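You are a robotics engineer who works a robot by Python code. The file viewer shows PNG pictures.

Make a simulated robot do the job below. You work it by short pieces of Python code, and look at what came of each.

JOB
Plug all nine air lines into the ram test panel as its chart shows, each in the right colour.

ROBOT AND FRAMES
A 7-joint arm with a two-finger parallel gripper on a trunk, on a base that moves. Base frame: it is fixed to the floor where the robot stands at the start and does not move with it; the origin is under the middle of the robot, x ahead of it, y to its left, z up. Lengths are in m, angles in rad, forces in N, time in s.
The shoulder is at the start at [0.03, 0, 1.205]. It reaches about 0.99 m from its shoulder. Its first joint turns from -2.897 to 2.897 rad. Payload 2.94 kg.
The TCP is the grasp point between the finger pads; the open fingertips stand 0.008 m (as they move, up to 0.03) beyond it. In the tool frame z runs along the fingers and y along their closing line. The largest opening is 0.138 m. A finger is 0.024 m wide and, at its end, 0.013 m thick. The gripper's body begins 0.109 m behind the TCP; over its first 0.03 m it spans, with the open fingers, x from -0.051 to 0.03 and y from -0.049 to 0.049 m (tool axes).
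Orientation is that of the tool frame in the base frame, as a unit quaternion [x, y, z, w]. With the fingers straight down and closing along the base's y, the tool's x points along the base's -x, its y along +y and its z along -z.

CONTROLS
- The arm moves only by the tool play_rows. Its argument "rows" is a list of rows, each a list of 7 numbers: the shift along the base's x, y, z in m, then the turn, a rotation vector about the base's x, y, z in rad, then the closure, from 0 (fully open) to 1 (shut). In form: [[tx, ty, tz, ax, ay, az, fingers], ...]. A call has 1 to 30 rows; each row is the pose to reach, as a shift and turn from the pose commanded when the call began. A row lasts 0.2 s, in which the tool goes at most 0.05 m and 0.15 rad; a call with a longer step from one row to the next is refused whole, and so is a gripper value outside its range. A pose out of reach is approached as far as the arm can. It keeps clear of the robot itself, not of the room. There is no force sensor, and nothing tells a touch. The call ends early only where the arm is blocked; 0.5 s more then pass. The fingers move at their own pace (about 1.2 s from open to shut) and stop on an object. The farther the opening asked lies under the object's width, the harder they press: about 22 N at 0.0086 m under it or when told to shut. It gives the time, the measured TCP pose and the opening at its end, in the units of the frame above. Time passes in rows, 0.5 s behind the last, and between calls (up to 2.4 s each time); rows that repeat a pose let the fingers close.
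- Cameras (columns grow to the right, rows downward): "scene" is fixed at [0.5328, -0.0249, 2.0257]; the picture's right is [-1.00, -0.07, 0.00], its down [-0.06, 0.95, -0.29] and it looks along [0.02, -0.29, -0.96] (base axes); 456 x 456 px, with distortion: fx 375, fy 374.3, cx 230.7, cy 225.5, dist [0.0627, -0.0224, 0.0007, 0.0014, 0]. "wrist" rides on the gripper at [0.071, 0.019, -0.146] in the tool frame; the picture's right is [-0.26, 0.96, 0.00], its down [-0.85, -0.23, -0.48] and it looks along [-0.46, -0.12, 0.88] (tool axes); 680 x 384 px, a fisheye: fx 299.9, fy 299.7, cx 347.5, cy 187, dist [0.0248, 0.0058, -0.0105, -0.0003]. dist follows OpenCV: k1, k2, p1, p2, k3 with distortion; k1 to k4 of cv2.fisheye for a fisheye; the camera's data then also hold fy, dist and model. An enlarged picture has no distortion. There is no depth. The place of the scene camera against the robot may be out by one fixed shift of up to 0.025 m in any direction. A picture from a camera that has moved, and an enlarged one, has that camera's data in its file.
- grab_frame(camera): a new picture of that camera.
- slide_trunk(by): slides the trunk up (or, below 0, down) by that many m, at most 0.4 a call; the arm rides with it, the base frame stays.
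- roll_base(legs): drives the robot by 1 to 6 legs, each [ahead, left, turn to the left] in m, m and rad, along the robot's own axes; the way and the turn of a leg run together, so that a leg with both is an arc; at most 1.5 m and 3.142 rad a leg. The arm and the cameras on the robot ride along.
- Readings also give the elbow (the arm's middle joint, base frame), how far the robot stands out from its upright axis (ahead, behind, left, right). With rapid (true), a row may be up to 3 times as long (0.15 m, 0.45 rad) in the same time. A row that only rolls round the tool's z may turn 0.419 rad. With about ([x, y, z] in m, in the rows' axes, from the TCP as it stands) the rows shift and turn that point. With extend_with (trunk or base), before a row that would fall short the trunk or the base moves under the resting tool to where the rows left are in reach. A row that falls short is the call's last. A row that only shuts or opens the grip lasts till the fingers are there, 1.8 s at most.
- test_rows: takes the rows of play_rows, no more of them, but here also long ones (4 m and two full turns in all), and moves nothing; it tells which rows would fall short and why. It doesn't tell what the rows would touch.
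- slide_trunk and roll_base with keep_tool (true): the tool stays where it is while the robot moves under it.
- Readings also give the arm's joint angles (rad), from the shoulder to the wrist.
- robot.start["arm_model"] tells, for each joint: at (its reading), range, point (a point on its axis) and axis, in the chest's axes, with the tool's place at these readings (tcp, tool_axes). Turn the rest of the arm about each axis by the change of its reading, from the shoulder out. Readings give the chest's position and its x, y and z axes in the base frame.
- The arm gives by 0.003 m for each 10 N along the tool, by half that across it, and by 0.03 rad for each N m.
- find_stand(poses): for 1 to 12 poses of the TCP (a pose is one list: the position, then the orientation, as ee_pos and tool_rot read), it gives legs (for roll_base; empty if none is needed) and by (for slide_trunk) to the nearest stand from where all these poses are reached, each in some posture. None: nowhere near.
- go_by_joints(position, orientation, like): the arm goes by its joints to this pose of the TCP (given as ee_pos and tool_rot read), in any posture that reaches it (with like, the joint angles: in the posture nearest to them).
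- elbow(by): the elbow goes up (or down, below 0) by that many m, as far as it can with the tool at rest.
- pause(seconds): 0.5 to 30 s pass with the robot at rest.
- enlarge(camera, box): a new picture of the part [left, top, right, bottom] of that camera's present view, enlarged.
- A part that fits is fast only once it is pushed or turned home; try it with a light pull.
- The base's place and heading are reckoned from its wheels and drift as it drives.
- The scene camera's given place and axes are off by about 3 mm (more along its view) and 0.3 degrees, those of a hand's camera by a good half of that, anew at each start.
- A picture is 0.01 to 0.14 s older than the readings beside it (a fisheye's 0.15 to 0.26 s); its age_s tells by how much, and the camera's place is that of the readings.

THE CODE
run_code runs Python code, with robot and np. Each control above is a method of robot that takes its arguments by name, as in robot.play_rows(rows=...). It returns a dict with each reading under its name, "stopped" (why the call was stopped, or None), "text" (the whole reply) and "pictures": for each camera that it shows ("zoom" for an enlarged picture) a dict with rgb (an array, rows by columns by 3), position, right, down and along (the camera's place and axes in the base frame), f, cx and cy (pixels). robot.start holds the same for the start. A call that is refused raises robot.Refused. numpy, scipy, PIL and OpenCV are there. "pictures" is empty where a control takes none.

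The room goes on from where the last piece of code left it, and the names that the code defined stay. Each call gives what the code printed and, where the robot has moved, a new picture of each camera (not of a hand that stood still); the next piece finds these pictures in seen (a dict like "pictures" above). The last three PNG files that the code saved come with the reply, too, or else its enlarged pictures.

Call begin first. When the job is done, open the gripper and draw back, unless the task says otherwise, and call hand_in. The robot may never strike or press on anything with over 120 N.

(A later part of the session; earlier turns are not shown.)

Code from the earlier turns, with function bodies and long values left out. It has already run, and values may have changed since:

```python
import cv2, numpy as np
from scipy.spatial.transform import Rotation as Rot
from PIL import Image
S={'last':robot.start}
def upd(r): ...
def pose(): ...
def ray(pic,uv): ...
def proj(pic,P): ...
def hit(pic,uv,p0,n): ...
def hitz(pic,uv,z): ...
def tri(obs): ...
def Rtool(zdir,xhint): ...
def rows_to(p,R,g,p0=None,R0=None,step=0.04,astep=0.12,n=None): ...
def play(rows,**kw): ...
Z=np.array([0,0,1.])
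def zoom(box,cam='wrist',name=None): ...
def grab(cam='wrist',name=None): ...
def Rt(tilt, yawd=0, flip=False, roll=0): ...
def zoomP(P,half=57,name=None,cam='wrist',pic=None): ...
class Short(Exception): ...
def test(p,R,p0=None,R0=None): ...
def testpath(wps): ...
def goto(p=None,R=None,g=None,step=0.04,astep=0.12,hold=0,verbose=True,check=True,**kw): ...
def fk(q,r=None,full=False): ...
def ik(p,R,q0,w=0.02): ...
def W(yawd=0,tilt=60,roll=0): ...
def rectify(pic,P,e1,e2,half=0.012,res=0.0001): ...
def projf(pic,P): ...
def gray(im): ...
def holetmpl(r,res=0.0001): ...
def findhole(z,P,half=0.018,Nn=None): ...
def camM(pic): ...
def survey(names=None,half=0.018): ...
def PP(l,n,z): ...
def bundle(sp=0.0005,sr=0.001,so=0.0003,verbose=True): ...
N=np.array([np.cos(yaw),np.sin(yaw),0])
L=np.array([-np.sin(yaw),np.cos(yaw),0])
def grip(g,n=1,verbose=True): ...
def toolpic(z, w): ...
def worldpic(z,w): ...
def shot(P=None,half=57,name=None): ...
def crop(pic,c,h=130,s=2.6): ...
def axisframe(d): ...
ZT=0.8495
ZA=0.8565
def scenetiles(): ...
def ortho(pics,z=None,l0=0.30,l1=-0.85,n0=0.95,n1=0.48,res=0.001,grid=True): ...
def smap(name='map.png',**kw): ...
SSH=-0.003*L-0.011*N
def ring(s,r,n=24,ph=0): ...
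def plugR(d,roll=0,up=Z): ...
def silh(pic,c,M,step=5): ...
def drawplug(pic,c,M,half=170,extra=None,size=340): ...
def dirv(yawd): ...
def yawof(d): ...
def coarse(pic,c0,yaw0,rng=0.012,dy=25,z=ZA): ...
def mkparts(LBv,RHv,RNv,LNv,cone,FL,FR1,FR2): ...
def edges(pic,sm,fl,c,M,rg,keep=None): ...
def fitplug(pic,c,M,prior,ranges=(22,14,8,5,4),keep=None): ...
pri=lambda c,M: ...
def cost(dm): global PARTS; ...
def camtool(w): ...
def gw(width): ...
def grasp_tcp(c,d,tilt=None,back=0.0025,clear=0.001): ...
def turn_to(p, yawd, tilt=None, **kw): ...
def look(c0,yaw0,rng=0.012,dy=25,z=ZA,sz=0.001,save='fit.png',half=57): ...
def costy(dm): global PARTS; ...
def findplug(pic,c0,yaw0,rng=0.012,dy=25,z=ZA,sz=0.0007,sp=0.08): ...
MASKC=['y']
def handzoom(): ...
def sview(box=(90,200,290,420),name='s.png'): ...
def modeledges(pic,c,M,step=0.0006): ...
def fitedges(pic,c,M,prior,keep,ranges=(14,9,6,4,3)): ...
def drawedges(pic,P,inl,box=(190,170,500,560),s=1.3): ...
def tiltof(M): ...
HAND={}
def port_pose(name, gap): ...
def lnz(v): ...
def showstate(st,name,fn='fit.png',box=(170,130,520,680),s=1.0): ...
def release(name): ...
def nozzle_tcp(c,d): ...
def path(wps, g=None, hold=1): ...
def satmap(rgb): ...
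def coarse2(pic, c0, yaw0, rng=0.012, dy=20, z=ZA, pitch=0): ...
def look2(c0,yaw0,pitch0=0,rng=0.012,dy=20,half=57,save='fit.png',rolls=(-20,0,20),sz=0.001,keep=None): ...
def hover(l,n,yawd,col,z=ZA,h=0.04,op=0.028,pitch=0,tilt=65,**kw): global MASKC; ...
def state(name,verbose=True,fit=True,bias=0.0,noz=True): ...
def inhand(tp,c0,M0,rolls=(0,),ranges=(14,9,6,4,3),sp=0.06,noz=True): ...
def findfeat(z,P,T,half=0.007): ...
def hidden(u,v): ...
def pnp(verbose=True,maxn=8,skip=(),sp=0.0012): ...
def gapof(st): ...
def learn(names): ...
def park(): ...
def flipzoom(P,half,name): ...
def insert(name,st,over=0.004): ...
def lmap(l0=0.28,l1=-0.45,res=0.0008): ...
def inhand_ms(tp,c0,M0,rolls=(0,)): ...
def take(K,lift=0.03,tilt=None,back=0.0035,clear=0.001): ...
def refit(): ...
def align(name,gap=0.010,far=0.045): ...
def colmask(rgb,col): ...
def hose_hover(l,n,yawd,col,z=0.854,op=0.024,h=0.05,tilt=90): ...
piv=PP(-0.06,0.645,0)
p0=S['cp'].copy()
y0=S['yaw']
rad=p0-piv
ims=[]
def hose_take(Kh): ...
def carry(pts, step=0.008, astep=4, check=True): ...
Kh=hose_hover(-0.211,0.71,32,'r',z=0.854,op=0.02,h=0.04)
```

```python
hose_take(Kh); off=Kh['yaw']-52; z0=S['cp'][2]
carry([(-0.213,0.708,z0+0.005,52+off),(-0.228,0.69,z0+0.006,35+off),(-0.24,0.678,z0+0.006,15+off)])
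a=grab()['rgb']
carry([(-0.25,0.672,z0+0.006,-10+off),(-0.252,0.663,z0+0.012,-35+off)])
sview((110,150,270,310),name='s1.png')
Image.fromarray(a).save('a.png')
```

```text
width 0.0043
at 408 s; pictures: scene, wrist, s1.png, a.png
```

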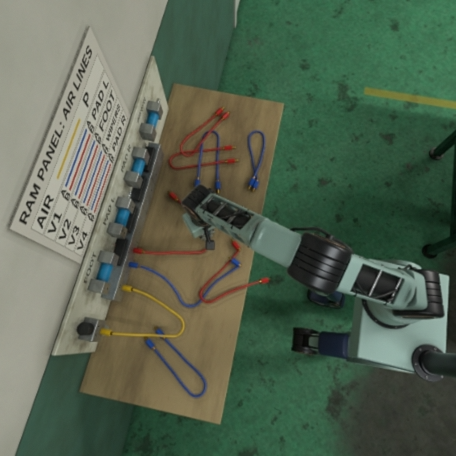

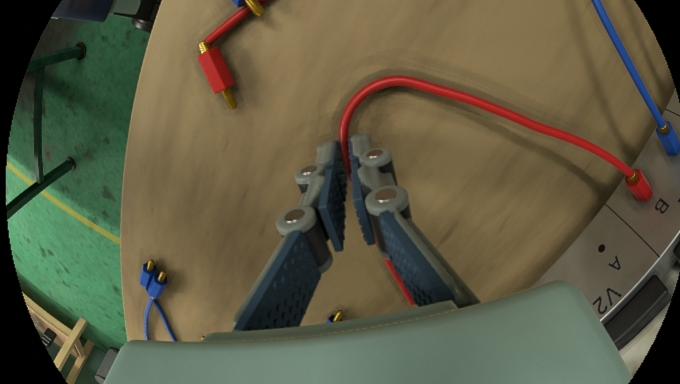

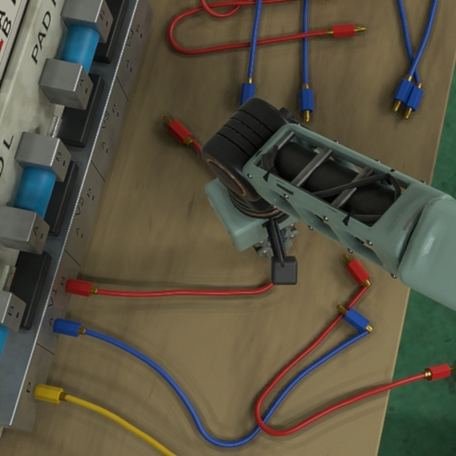

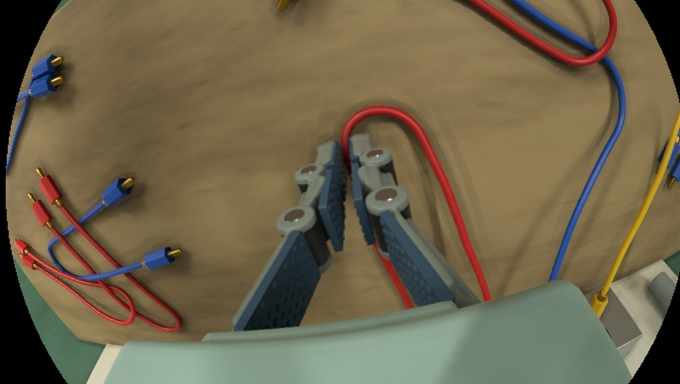

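```python
carry([(-0.25,0.66,z0+0.04,-40+off),(-0.243,0.65,z0+0.04,-72+off),(-0.225,0.638,z0+0.04,-101+off),(-0.222,0.638,z0+0.002,-101+off)])
grip(gw(0.018),2,False); goto(S['cp']+0.06*Z,step=0.012,hold=1,verbose=False)
turn_to(PP(-0.2,0.62,1.03),-40,88,verbose=False); park(); lmap(0.25,-0.55,0.0009)
```

```text
at 426 s; pictures: scene, wrist, map.png
```

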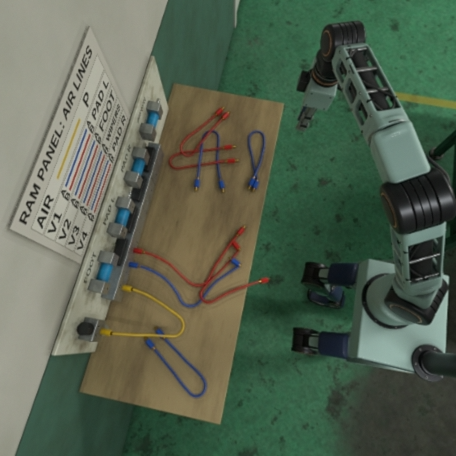

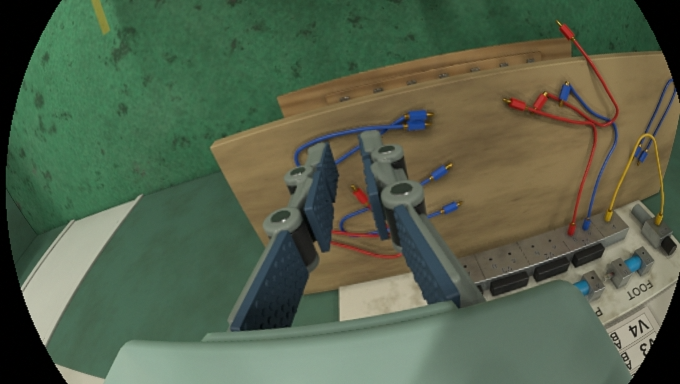

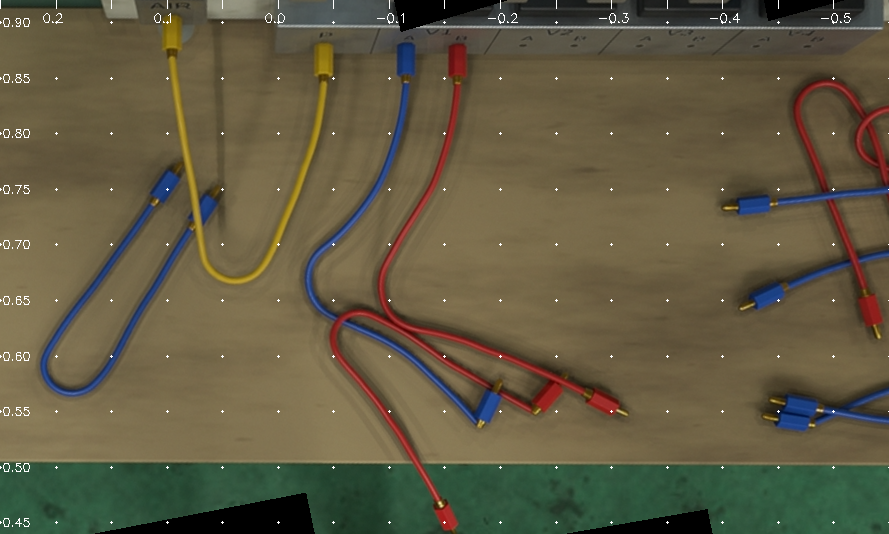

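```python
turn_to(PP(0.0,0.55,1.1),-20,88,verbose=False)
turn_to(PP(0.19,0.6,1.05),-33,90,verbose=False)
Kh=hose_hover(0.192,0.63,-33,'b',z=0.853,op=0.022,h=0.04)
```

```text
hose at [0.1883 0.6276 0.853 ] yaw -34.8 apparent width 5.1
at 433 s; pictures: scene, wrist, fit.png
```

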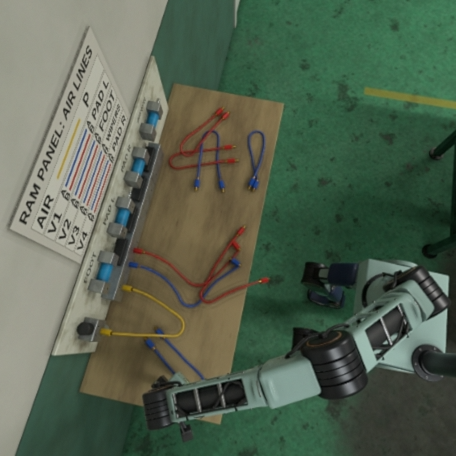

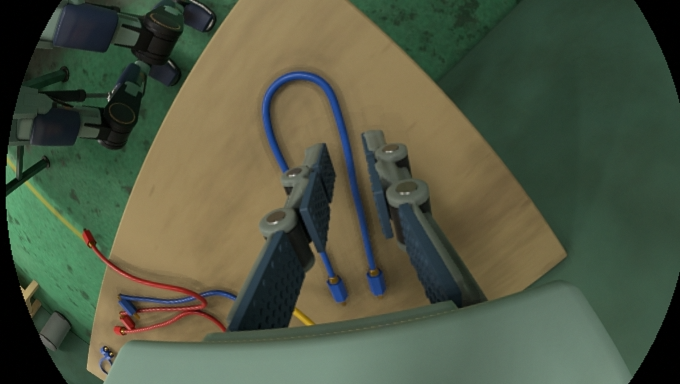

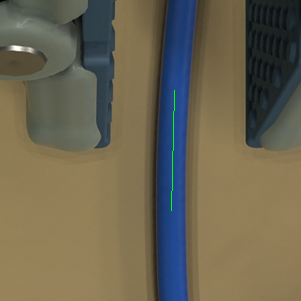

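```python
hose_take(Kh); z0=S['cp'][2]; off=Kh['yaw']+35
carry([(0.2,0.61,z0+0.012,-33),(0.235,0.545,z0+0.018,-22),(0.23,0.53,1.06,-10)],step=0.012)
carry([(0.0,0.48,1.07,0),(-0.3,0.52,1.07,0),(-0.35,0.64,1.03,0)],step=0.02)
r=upd(robot.pause(seconds=1)); sview((110,130,270,290),name='s1.png')
```

```text
width 0.0053
at 452 s; pictures: scene, wrist, s1.png
```

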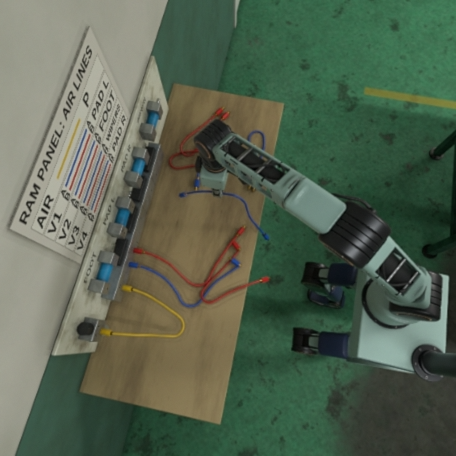

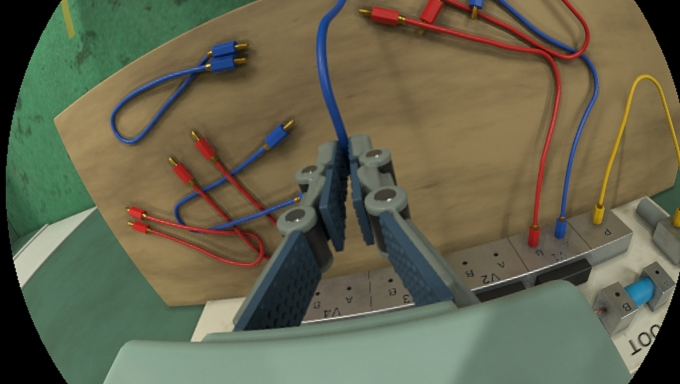

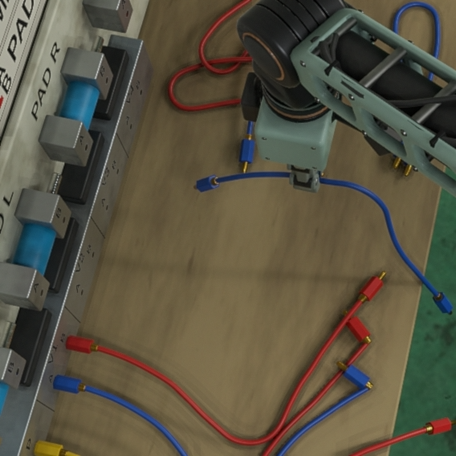

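```python
carry([(-0.35,0.62,1.10,0),(-0.33,0.62,1.17,0)],step=0.012)
r=upd(robot.pause(seconds=1)); sview((110,110,290,290),name='s1.png')
carry([(-0.28,0.68,1.17,45),(-0.25,0.72,1.16,85)],step=0.015)
r=upd(robot.pause(seconds=1.5)); sview((110,110,290,290),name='s2.png')
```

```text
at 463 s; pictures: scene, wrist, s1.png, s2.png
```

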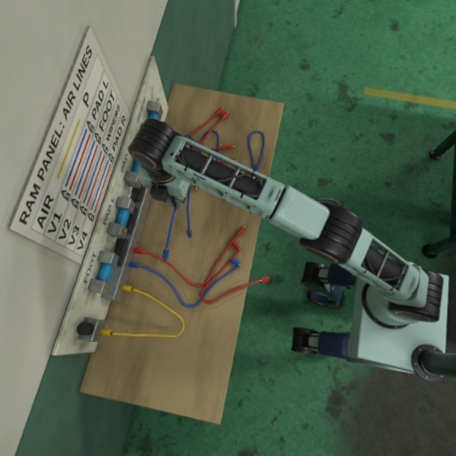

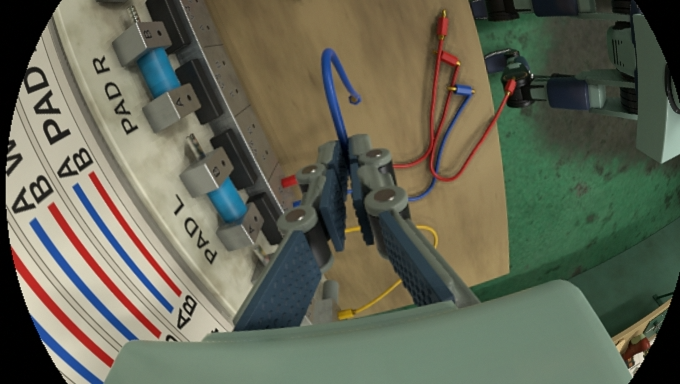

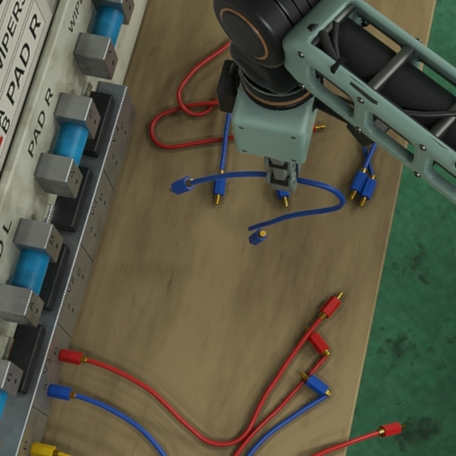

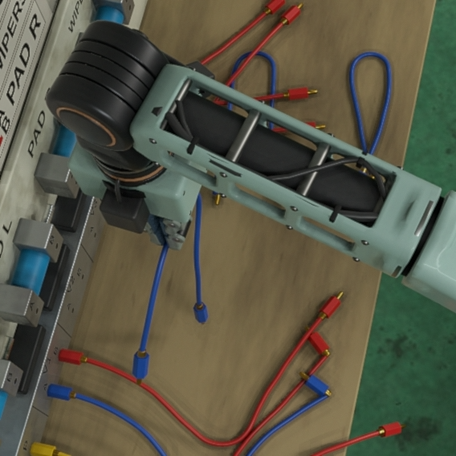

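```python
w=shot(); zs=zoom([110,110,290,290],'scene'); zs['position']=np.array(zs['position'])+SSH
T,res=tri([(w,(355,101)),(zs,(202,322))]); print(lnz(T),res,lnz(S['cp']),S['cR'].inv().apply(T-S['cp']))
print('front tip if 0.17 ahead:',[lnz(hitz(zs,(139,381),z)) for z in (1.12,1.08,1.04)])
r=upd(robot.slide_trunk(by=0.06,keep_tool=True)); print(r['ee_pos'],S['cp'])
Image.fromarray(zs['rgb'][::2,::2]).save('s1.png')
```

```text
[-0.2313  0.7134  0.8829] [0.004 0.004] [-0.25  0.72  1.16] [-0.018   0.0082  0.2771]
front tip if 0.17 ahead: [array([-0.1045,  0.7159,  1.12  ]), array([-0.1112,  0.7245,  1.08  ]), array([-0.1178,  0.7332,  1.04  ])]
[0.679, -0.3477, 1.1599] [ 0.6784 -0.3473  1.16  ]
at 467 s; pictures: scene, wrist, s1.png
```

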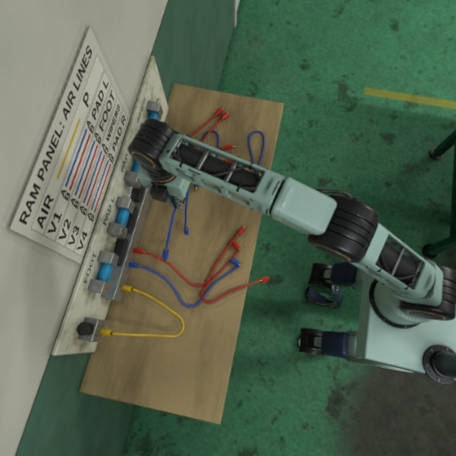

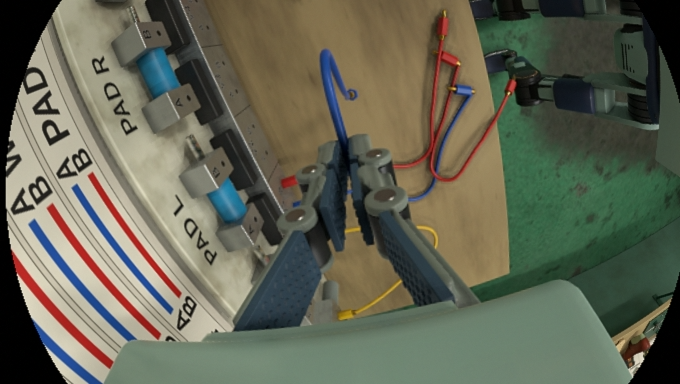

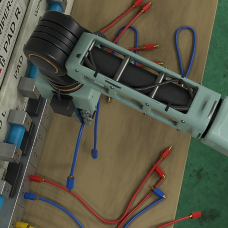

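```python
r=upd(robot.slide_trunk(by=0.04,keep_tool=True))
carry([(-0.36,0.755,1.15,70)],step=0.012); r=upd(robot.pause(seconds=2))
carry([(-0.36,0.755,1.124,66),(-0.35,0.725,1.10,52),(-0.335,0.69,1.065,40)],step=0.008); a=grab()['rgb']
sview((110,130,270,290),name='s1.png')
carry([(-0.31,0.655,1.01,25),(-0.29,0.635,0.95,15)],step=0.008)
sview((110,130,270,290),name='s2.png')
```

```text
at 483 s; pictures: scene, wrist, s1.png, s2.png
```

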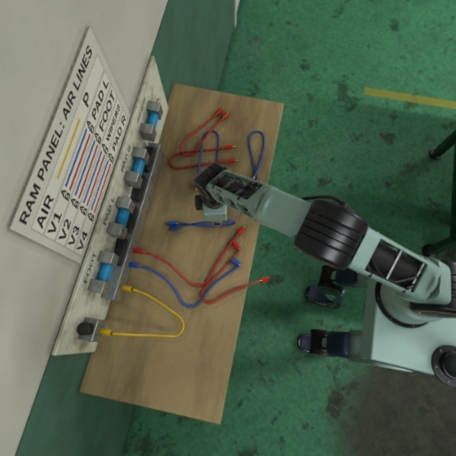

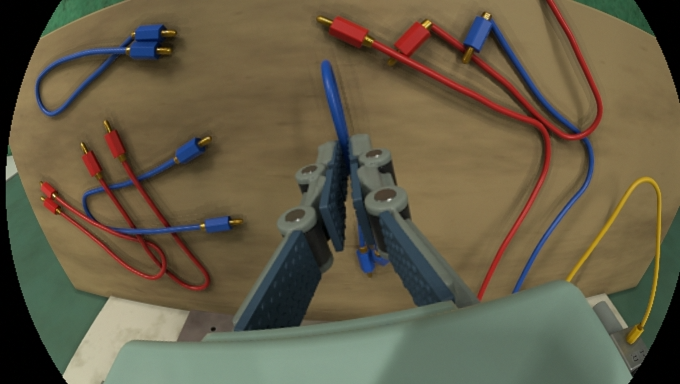

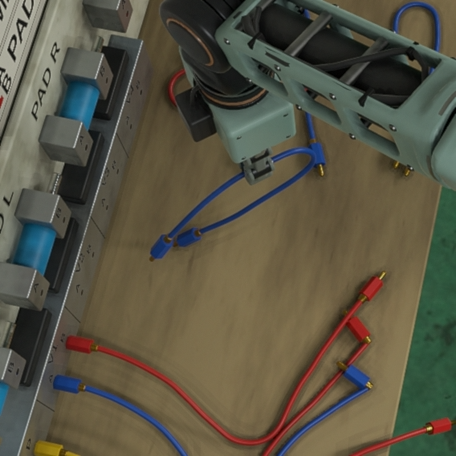

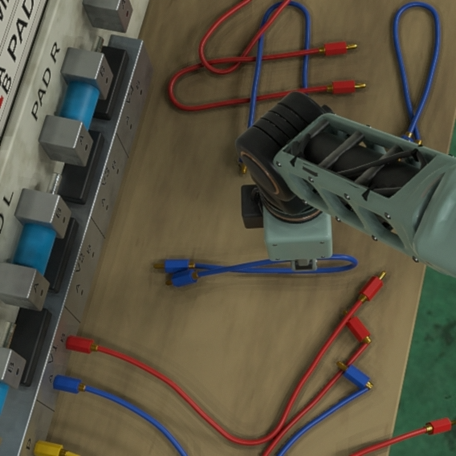

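```python
carry([(-0.305,0.645,0.925,10),(-0.325,0.65,0.90,3),(-0.335,0.652,0.8815,-3)],step=0.006)
grip(gw(0.018),2,False); goto(S['cp']+0.06*Z,step=0.012,hold=1,verbose=False)
park(); lmap(0.1,-0.55,0.0009)
```

```text
at 493 s; pictures: scene, wrist, map.png
```

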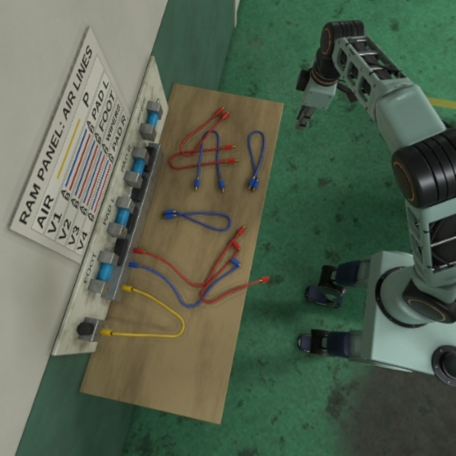

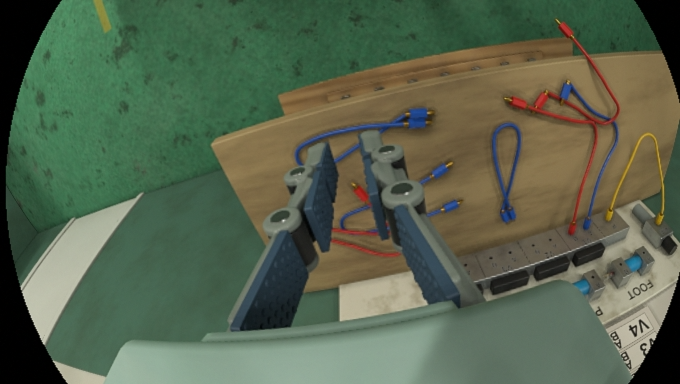

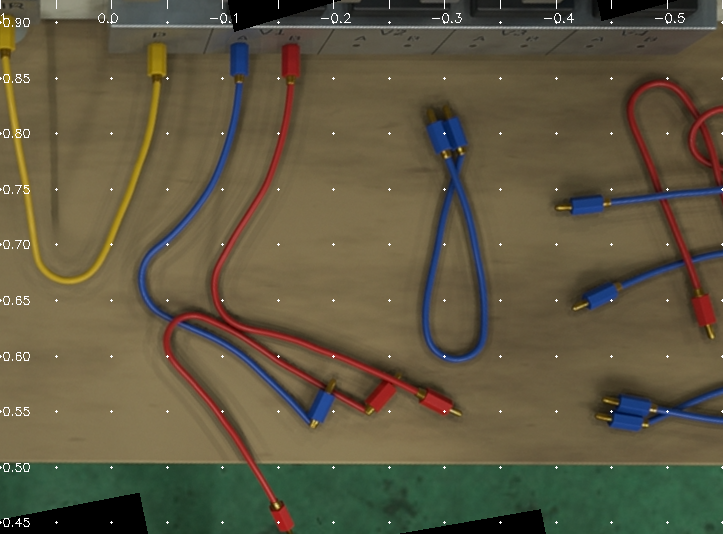

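```python
turn_to(PP(-0.33,0.66,1.02),18,88,verbose=False)
Kh=hose_hover(-0.327,0.705,18,'b',z=0.856,op=0.018,h=0.035)
hose_take(Kh); z0=S['cp'][2]; l0,n0,_=lnz(S['cp']); y0=S['yaw']
carry([(l0,n0,z0+0.025,y0),(l0-0.03,n0-0.005,z0+0.025,y0-18),(l0-0.04,n0-0.008,z0+0.022,y0-30),(l0-0.04,n0-0.008,z0+0.002,y0-30)],step=0.006)
grip(gw(0.018),2,False); goto(S['cp']+0.06*Z,step=0.012,hold=1,verbose=False)
turn_to(PP(-0.32,0.76,1.0),0,75,g=gw(0.05),hold=2,verbose=False)
def wmap(l0,l1,n0,n1,res=0.0006,z=None,name='map.png'):
    w=shot(); im=ortho([w],z=z,l0=l0,l1=l1,n0=n0,n1=n1,res=res); Image.fromarray(im).save(name); return w
w=wmap(-0.2,-0.46,0.87,0.68)
```

```text
hose at [-0.323   0.7037  0.856 ] yaw 12.8 apparent width 5.3
width 0.0051
at 510 s; pictures: scene, wrist, fit.png, map.png
```

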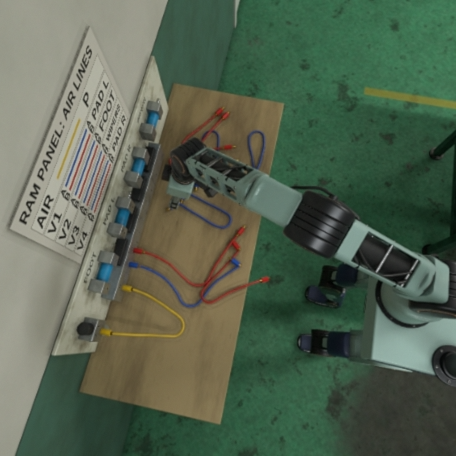

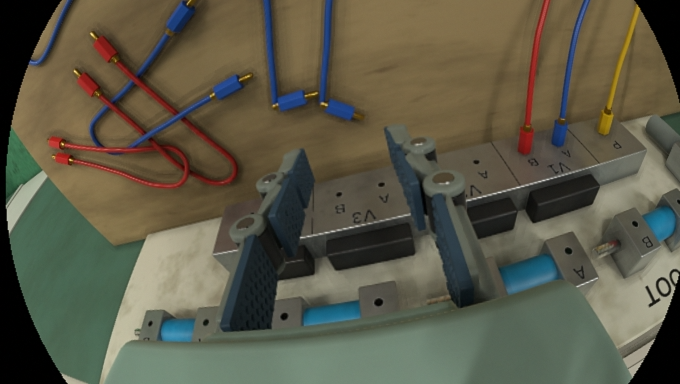

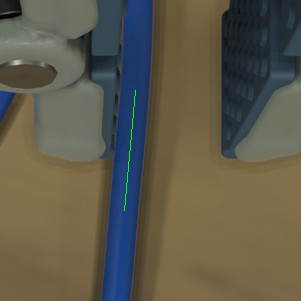

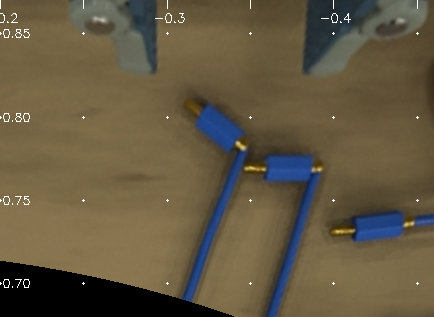

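```python
K=hover(-0.321,0.802,52,'b',op=0.023,h=0.04)
```

```text
plug [-0.3215  0.8023  0.8571] yaw 52.0 pitch/roll [-0.7 -0.1] {'n': 302, 'inl': 257, 'noz': (21, 44), 'q': 0.84, 'coarse': 0.52}
at 513 s; pictures: scene, wrist, fit.png
```

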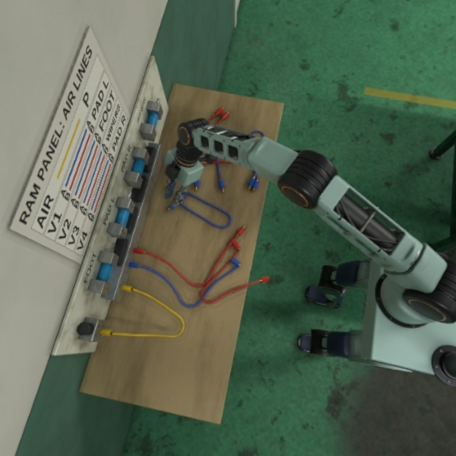

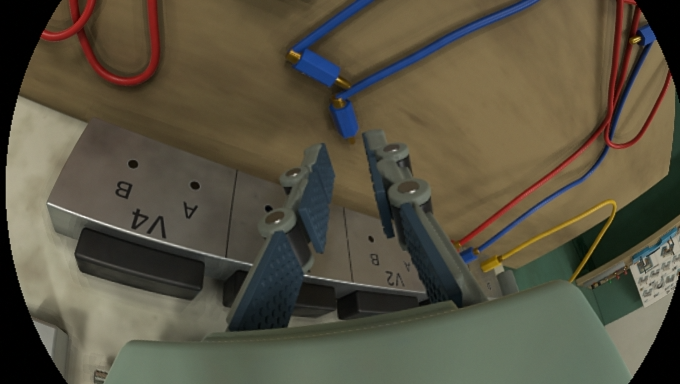

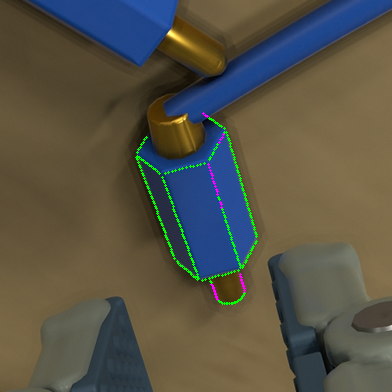

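```python
take(K,lift=0.03,back=0.003)
turn_to(PP(-0.27,0.77,0.93),20,65,step=0.008,astep=0.06,verbose=False)
st=align('V2A'); st=insert('V2A',st)
release('V2A'); turn_to(PP(-0.27,0.74,1.03),0,80,g=gw(0.06),hold=2,verbose=False)
w=wmap(-0.1,-0.46,0.87,0.62)
```

```text
width 0.016 expected [-13.1   0.   33.8] 65.0 fit [-11.6   0.2  33.4] 65.4 roll -1.2 {'n': 185, 'inl': 150, 'noz': (31, 42), 'q': 0.81}
  V2A: face [ -0.4 -23.    0.7] tip [-0.5 -9.   0.8] y/p -0.1 0.6 hand [-12.2   0.2  34.5] 65.7 q 0.86 (41, 41) lag [ 1.8 -1.2  0. ] (8, 1.6)
  V2A: face [  0.2 -17.    0.1] tip [ 0.1 -3.   0.2] y/p -0.1 0.6 hand [-12.2   0.2  34.3] 65.8 q 0.91 (41, 41) lag [ 1.5 -0.8  0.2] (8, 2.3)
  V2A: face [  0.1 -10.1   0.6] tip [0.1 3.9 0.5] y/p -0.2 -0.3 hand [-12.    0.2  34.5] 65.1 q 0.89 (0, 0) lag [ 1.5  0.7 -0.6] (8, 2.1)
  gaps [ 0.19 -0.06] lag [1.7 4.5 0.1] hand [-12.    0.2  34. ] (8, 1.9)
  pull: hand aim -1.8 mm, gap -0.09 mm
at 535 s; pictures: scene, wrist, hand.png, fit.png, map.png
```

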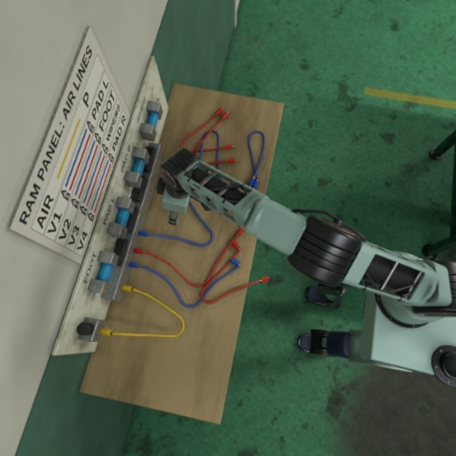

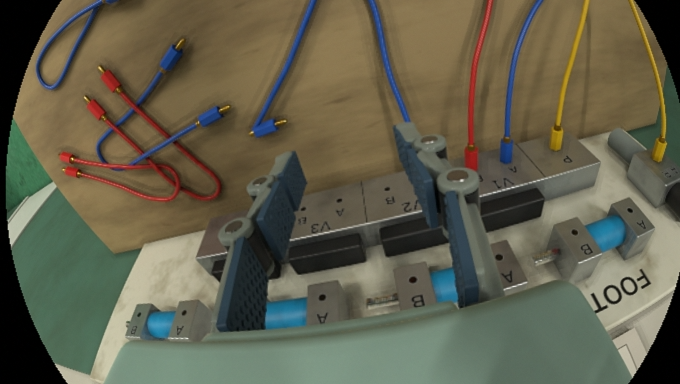

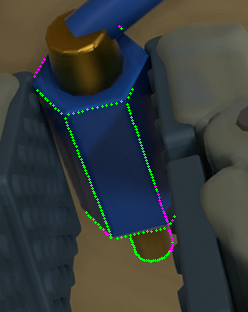

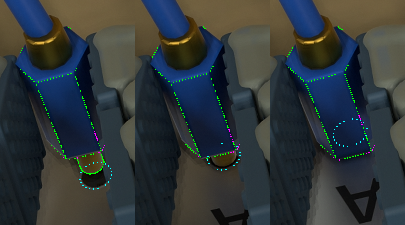

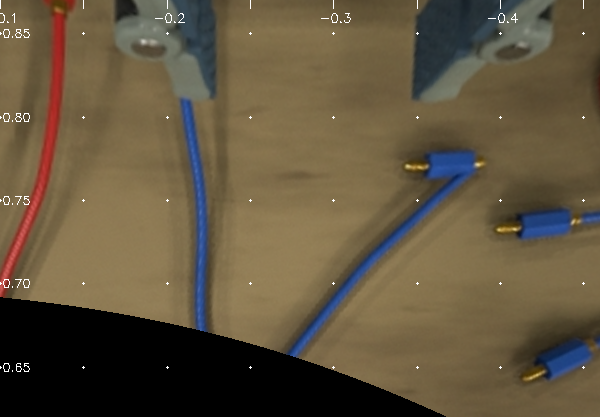

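```python
def unkink(l,n,yawd,col,J1,yaw1,z=ZA,lift=0.022,op=0.015,pitch=0,rng=0.012):
    global MASKC
    MASKC=[col]; c0=PP(l,n,z); d=dirv(yawd)
    def ntcp(c,d): return c+0.0138*d+Z*0.0228
    turn_to(ntcp(c0,d)+0.07*Z,yawd,90,g=gw(op),verbose=False); turn_to(ntcp(c0,d)+0.028*Z,yawd,90,hold=2,step=0.015,verbose=False)
    K=look2(c0,yawd,pitch,rng=rng,save='fit0.png')
    if K['info']['q']<0.65: raise Short('poor plug fit')
    dlt=ntcp(K['c'],dirv(K['yaw']))-K['p']
    turn_to(S['cp']+dlt+0.012*Z,K['yaw'],90,step=0.012,verbose=False); goto(S['cp']-0.012*Z,step=0.006,hold=1,verbose=False)
    grip(gw(0.007),1,False); r=grip(1.0,2)
    if not 0.004<r['gripper_width']<0.008: raise Short('nozzle grip')
    dz=K['c'][2]-ZA if abs(K['c'][2]-ZA)>0.003 else 0; zdown=S['cp'][2]-dz
    goto(S['cp']+lift*Z,step=0.008,verbose=False)
    J0=S['cp']-0.045*dirv(S['yaw']); J1=PP(J1[0],J1[1],J0[2]); y0=S['yaw']; k=int(max(abs(yaw1-y0)/5,np.linalg.norm(J1-J0)/0.006))+1; wps=[]
    for t in np.linspace(0,1,k+1)[1:]:
        yy=y0+(yaw1-y0)*t; wps.append((J0+(J1-J0)*min(1,t*1.6)+0.045*dirv(yy),W(yy,90)))
    path(wps); S['yaw']=yaw1
    p=S['cp'].copy(); p[2]=zdown+0.001; goto(p,step=0.007,hold=1,verbose=False)
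    grip(gw(0.018),2,False); goto(S['cp']+0.035*Z,step=0.01,verbose=False)
    c=p-0.0138*dirv(yaw1); return c@L,c@N
l,n=unkink(-0.357,0.771,91,'b',(-0.345,0.725),-35)
K=hover(l,n,-35,'b',op=0.028,rng=0.018,dy=30)
```

```text
plug [-0.3552  0.7718  0.8584] yaw 93.0 pitch/roll [0.5 0.8] {'n': 327, 'inl': 316, 'noz': (86, 86), 'q': 0.94, 'coarse': 0.65}
width 0.0057
plug [-0.3628  0.7513  0.8567] yaw -38.2 pitch/roll [-1.4 -0.6] {'n': 300, 'inl': 281, 'noz': (26, 42), 'q': 0.92, 'coarse': 0.67}
at 554 s; pictures: scene, wrist, fit0.png, fit.png
```

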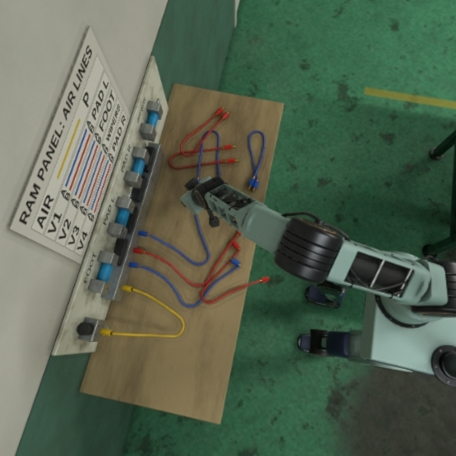

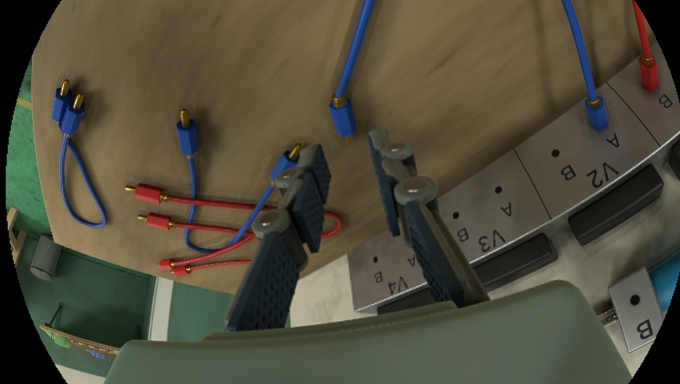

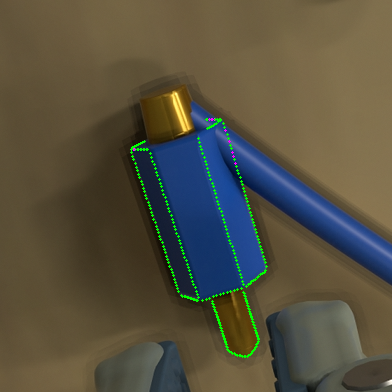

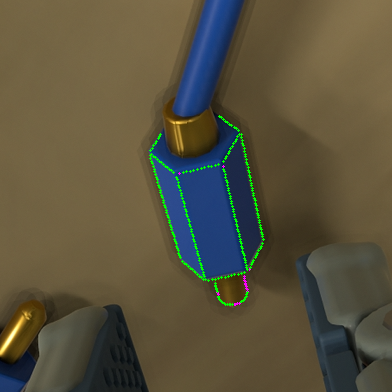

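```python
take(K,lift=0.03,back=0.0035)
carry([(-0.33,0.73,0.99,-20),(-0.25,0.74,1.07,0),(-0.12,0.75,1.08,0),(-0.03,0.76,1.055,0)],step=0.012)
st=align('FA')
sview((80,190,240,350),name='s1.png')
```

```text
width 0.0158 expected [-13.8   0.   33.7] 65.0 fit [-15.8  -0.3  38.4] 66.2 roll -4.8 {'n': 182, 'inl': 164, 'noz': (34, 42), 'q': 0.9}
  FA: face [ -0.8 -24.4   0.2] tip [ -0.9 -10.4   0.1] y/p -0.2 -0.5 hand [-13.8  -0.1  34.3] 66.2 q 0.89 (41, 41) lag [ 2.6 -0.   0.6] (8, 3.2)
at 570 s; pictures: scene, wrist, hand.png, fit.png, s1.png
```

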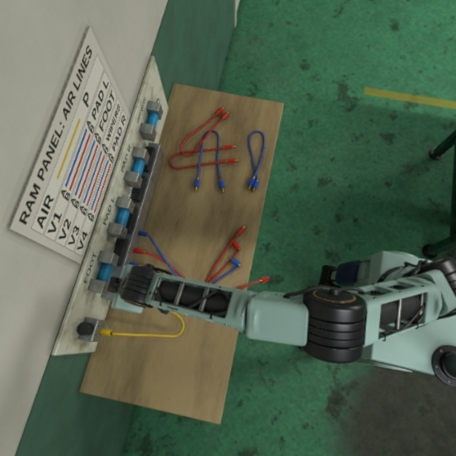

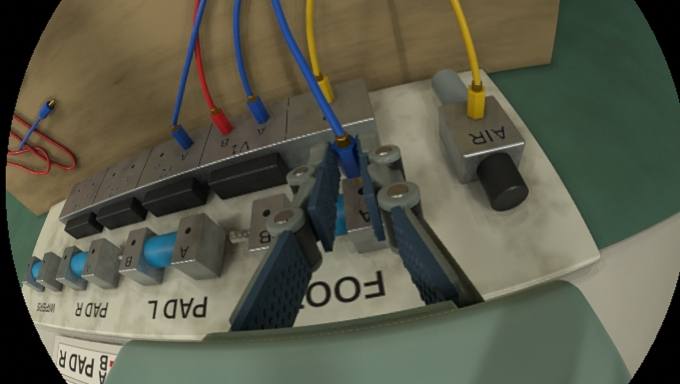

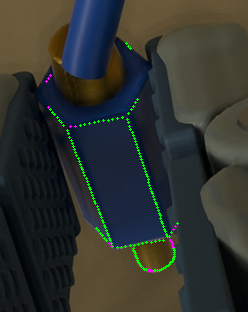

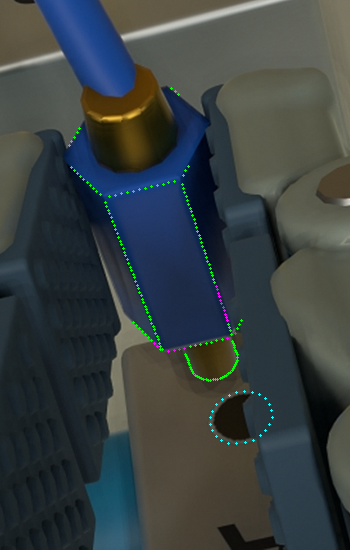

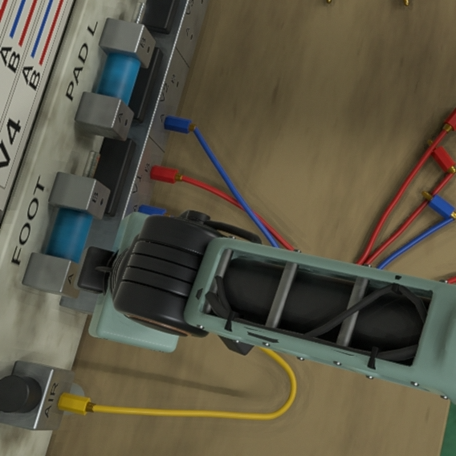

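```python
st=insert('FA',st); release('FA'); park(); lmap(0.15,-0.5,0.0008)
```

```text
FA: face [  0.2 -16.3   0.7] tip [ 0.3 -2.3  0.8] y/p 0.1 0.5 hand [-13.5  -0.1  33.5] 67.1 q 0.87 (42, 42) lag [ 2.1 -0.8  0.7] (8, 1.8)
  FA: face [ 0.3 -9.2 -0.1] tip [0.1 4.8 0.1] y/p -0.7 0.5 hand [-14.1  -0.4  34. ] 67.4 q 0.88 (0, 0) lag [1.6 0.5 0.5] (8, 1.8)
  gaps [1.57 0.52 0.39] lag [1.8 5.1 0.3] hand [-14.   -0.5  34.7] (8, 2.1)
  pull: hand aim -1.7 mm, gap 0.03 mm
at 586 s; pictures: scene, wrist, fit.png, map.png
```

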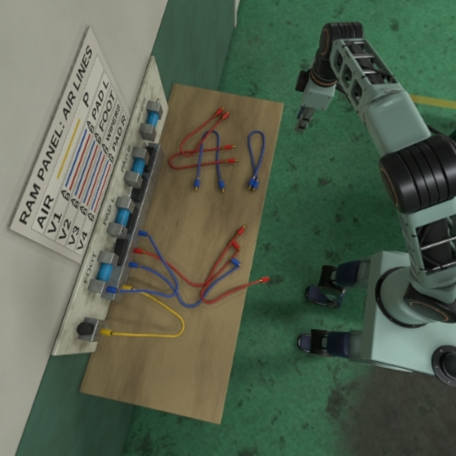

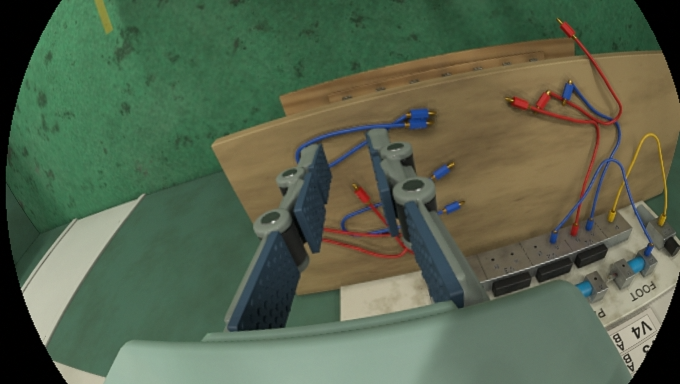

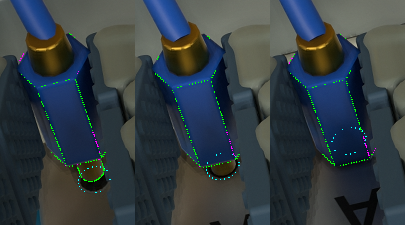

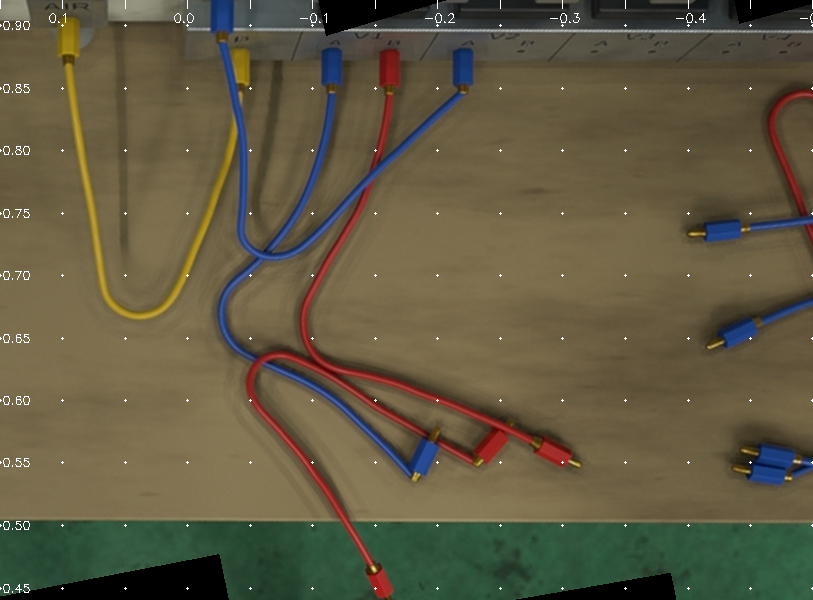

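```python
def put(l,n,yawd,via=(),h=0.03):
    # lay the held plug down with its face at l,n
    tl=tiltof(HAND['M']); R=W(yawd,tl); p=PP(l,n,ZA+0.001)-R.apply(HAND['c'])
    carry(list(via)); turn_to(p+h*Z,yawd,tl,step=0.008,astep=0.06,verbose=False); goto(p,step=0.007,hold=1,verbose=False)
    grip(gw(0.028),2,False); goto(S['cp']+0.05*Z,step=0.012,verbose=False)
turn_to(PP(-0.3,0.56,1.05),-100,75,verbose=False)
K=hover(-0.303,0.554,-115,'r',op=0.026,rng=0.015)
take(K,lift=0.03)
put(-0.325,0.612,-95)
turn_to(PP(-0.2,0.62,1.0),-40,85,g=gw(0.06),hold=2,verbose=False)
w=wmap(-0.05,-0.38,0.68,0.48,res=0.0005)
```

```text
plug [-0.3026  0.5526  0.8556] yaw -115.5 pitch/roll [-8.7  6.2] {'n': 291, 'inl': 268, 'noz': (29, 33), 'q': 0.92, 'coarse': 0.66}
width 0.0157 expected [-15.2   0.   30.7] 65.0 fit [-14.8  -0.2  31.4] 65.7 roll -14.7 {'n': 186, 'inl': 147, 'noz': (32, 43), 'q': 0.79}
at 604 s; pictures: scene, wrist, fit.png, hand.png, map.png
```

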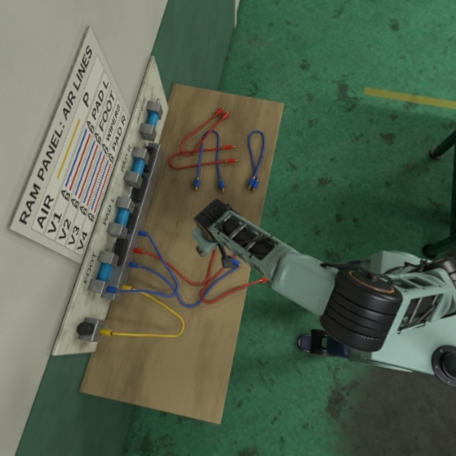

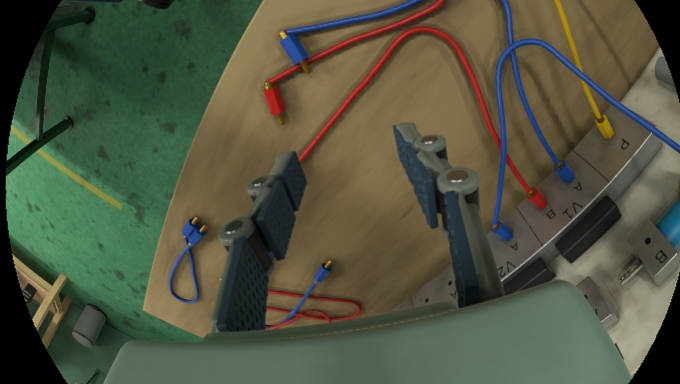

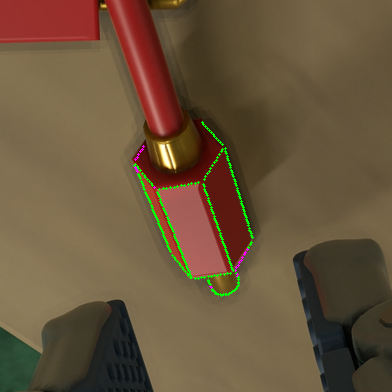

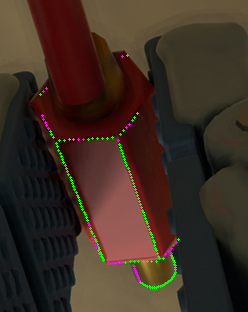

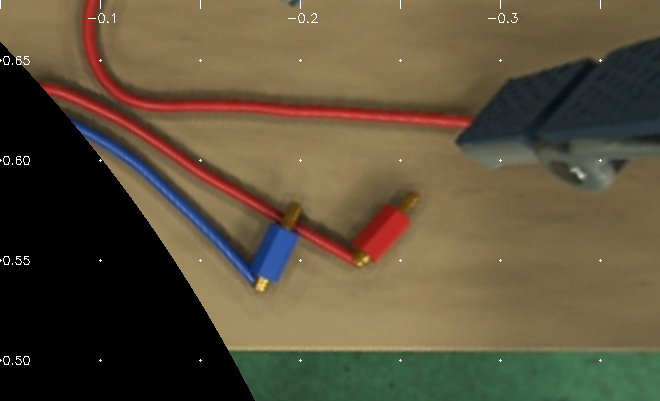

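```python
K=hover(-0.249,0.573,-42,'r',op=0.023,h=0.04)
take(K,lift=0.008,back=0.003)
l,n,z=lnz(S['cp'])
carry([(l-0.005,n+0.022,z+0.01,-50),(l-0.01,n+0.035,z+0.05,-55),(-0.25,0.62,1.05,-50)],step=0.008)
sview((130,170,310,350),name='s1.png')
carry([(-0.27,0.64,1.15,-30),(-0.29,0.66,1.26,0)],step=0.01)
r=upd(robot.pause(seconds=2)); sview((130,120,310,300),name='s2.png')
```

```text
plug [-0.2497  0.5739  0.8554] yaw -42.0 pitch/roll [-0.3  3.8] {'n': 303, 'inl': 267, 'noz': (32, 45), 'q': 0.88, 'coarse': 0.71}
width 0.0158 expected [-13.    0.   33.9] 65.0 fit [-12.4  -0.1  34.8] 65.7 roll -4.7 {'n': 182, 'inl': 163, 'noz': (39, 41), 'q': 0.89}
at 624 s; pictures: scene, wrist, hand.png, s1.png, s2.png
```

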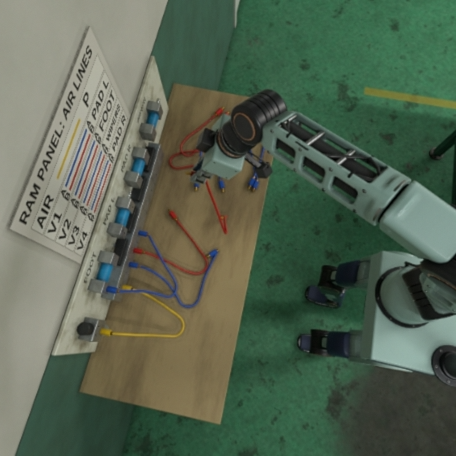

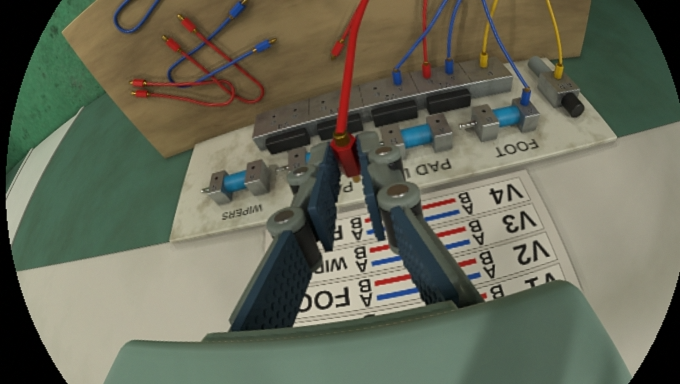

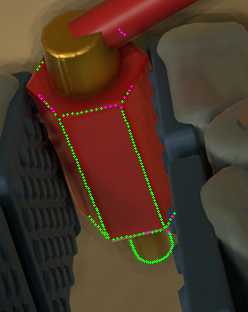

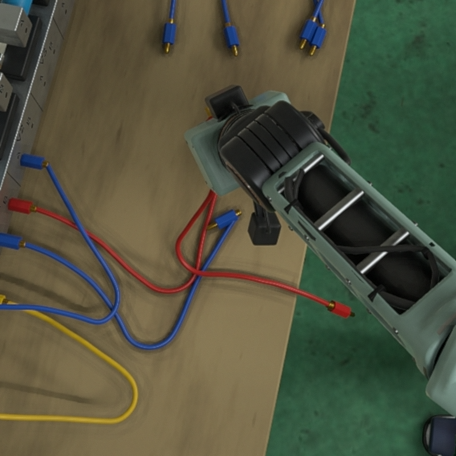

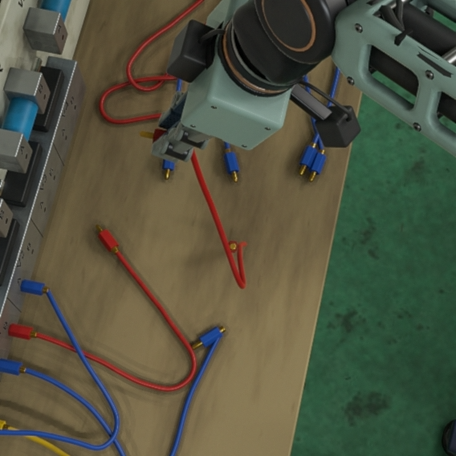

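```python
def szoom(box):
    z=zoom(list(box),'scene'); z['position']=np.array(z['position'])+SSH; return z
za=szoom((170,150,270,250)); pa=S['cp'].copy()
carry([(-0.5,0.66,1.27,0)],step=0.015); r=upd(robot.pause(seconds=3))
zb=szoom((170,80,280,190)); pb=S['cp'].copy()
Image.fromarray(np.hstack([za['rgb'],zb['rgb']])).save('a.png')
```

```text
at 633 s; pictures: scene, wrist, a.png
```

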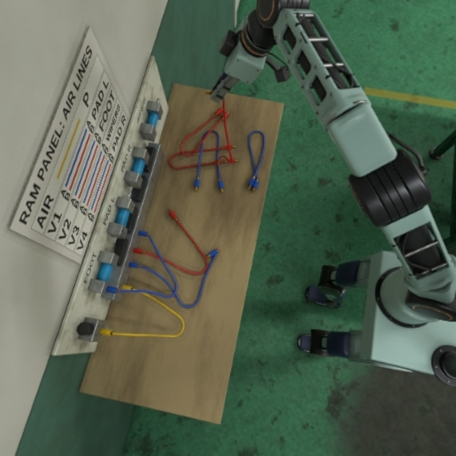

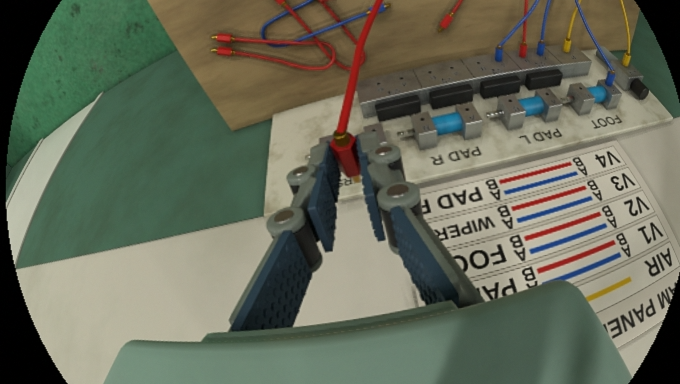

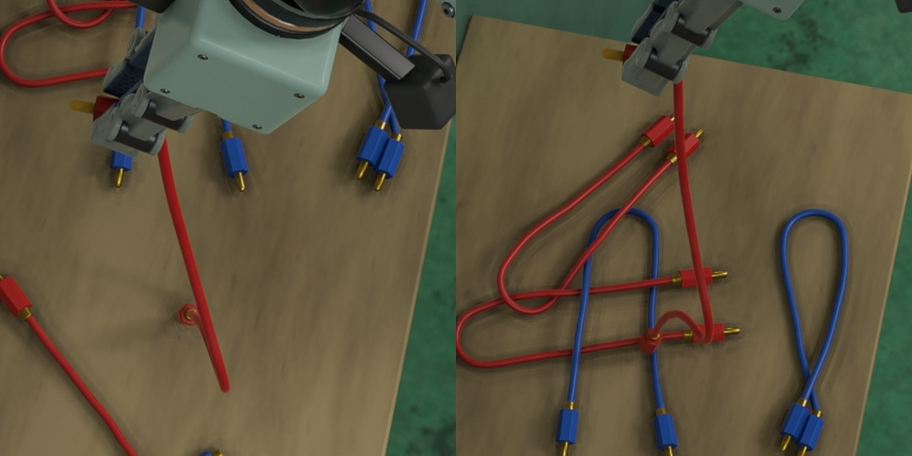

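```python
zb2=dict(zb); zb2['position']=zb['position']-(pb-pa)
T,res=tri([(za,(187,314)),(zb2,(194,342))]); print('tail',lnz(T-pa),res)
B,res=tri([(za,(225,390)),(zb2,(252,338))]); print('bend',lnz(B-pa),res)
drop=-(T-pa)[2]+0.025; zt=ZT+drop; print(zt)
carry([(-0.37,0.74,max(1.27,zt+0.02),30)],step=0.012); r=upd(robot.pause(seconds=3))
carry([(-0.37,0.74,zt,30),(-0.365,0.69,zt-0.03,30),(-0.355,0.62,zt-0.09,25),(-0.34,0.57,1.06,20)],step=0.008)
za=szoom((140,150,300,310))
carry([(-0.30,0.60,1.0,10),(-0.27,0.68,0.97,0),(-0.256,0.76,0.945,0)],step=0.008)
zb=szoom((140,150,300,310))
Image.fromarray(np.hstack([za['rgb'],zb['rgb']])).save('a.png')
```

```text
tail [-0.0419  0.0212 -0.4678] [0.0125 0.0125]
bend [ 0.0856 -0.0506 -0.1815] [0.0066 0.0066]
1.342317088399342
at 658 s; pictures: scene, wrist, a.png
```

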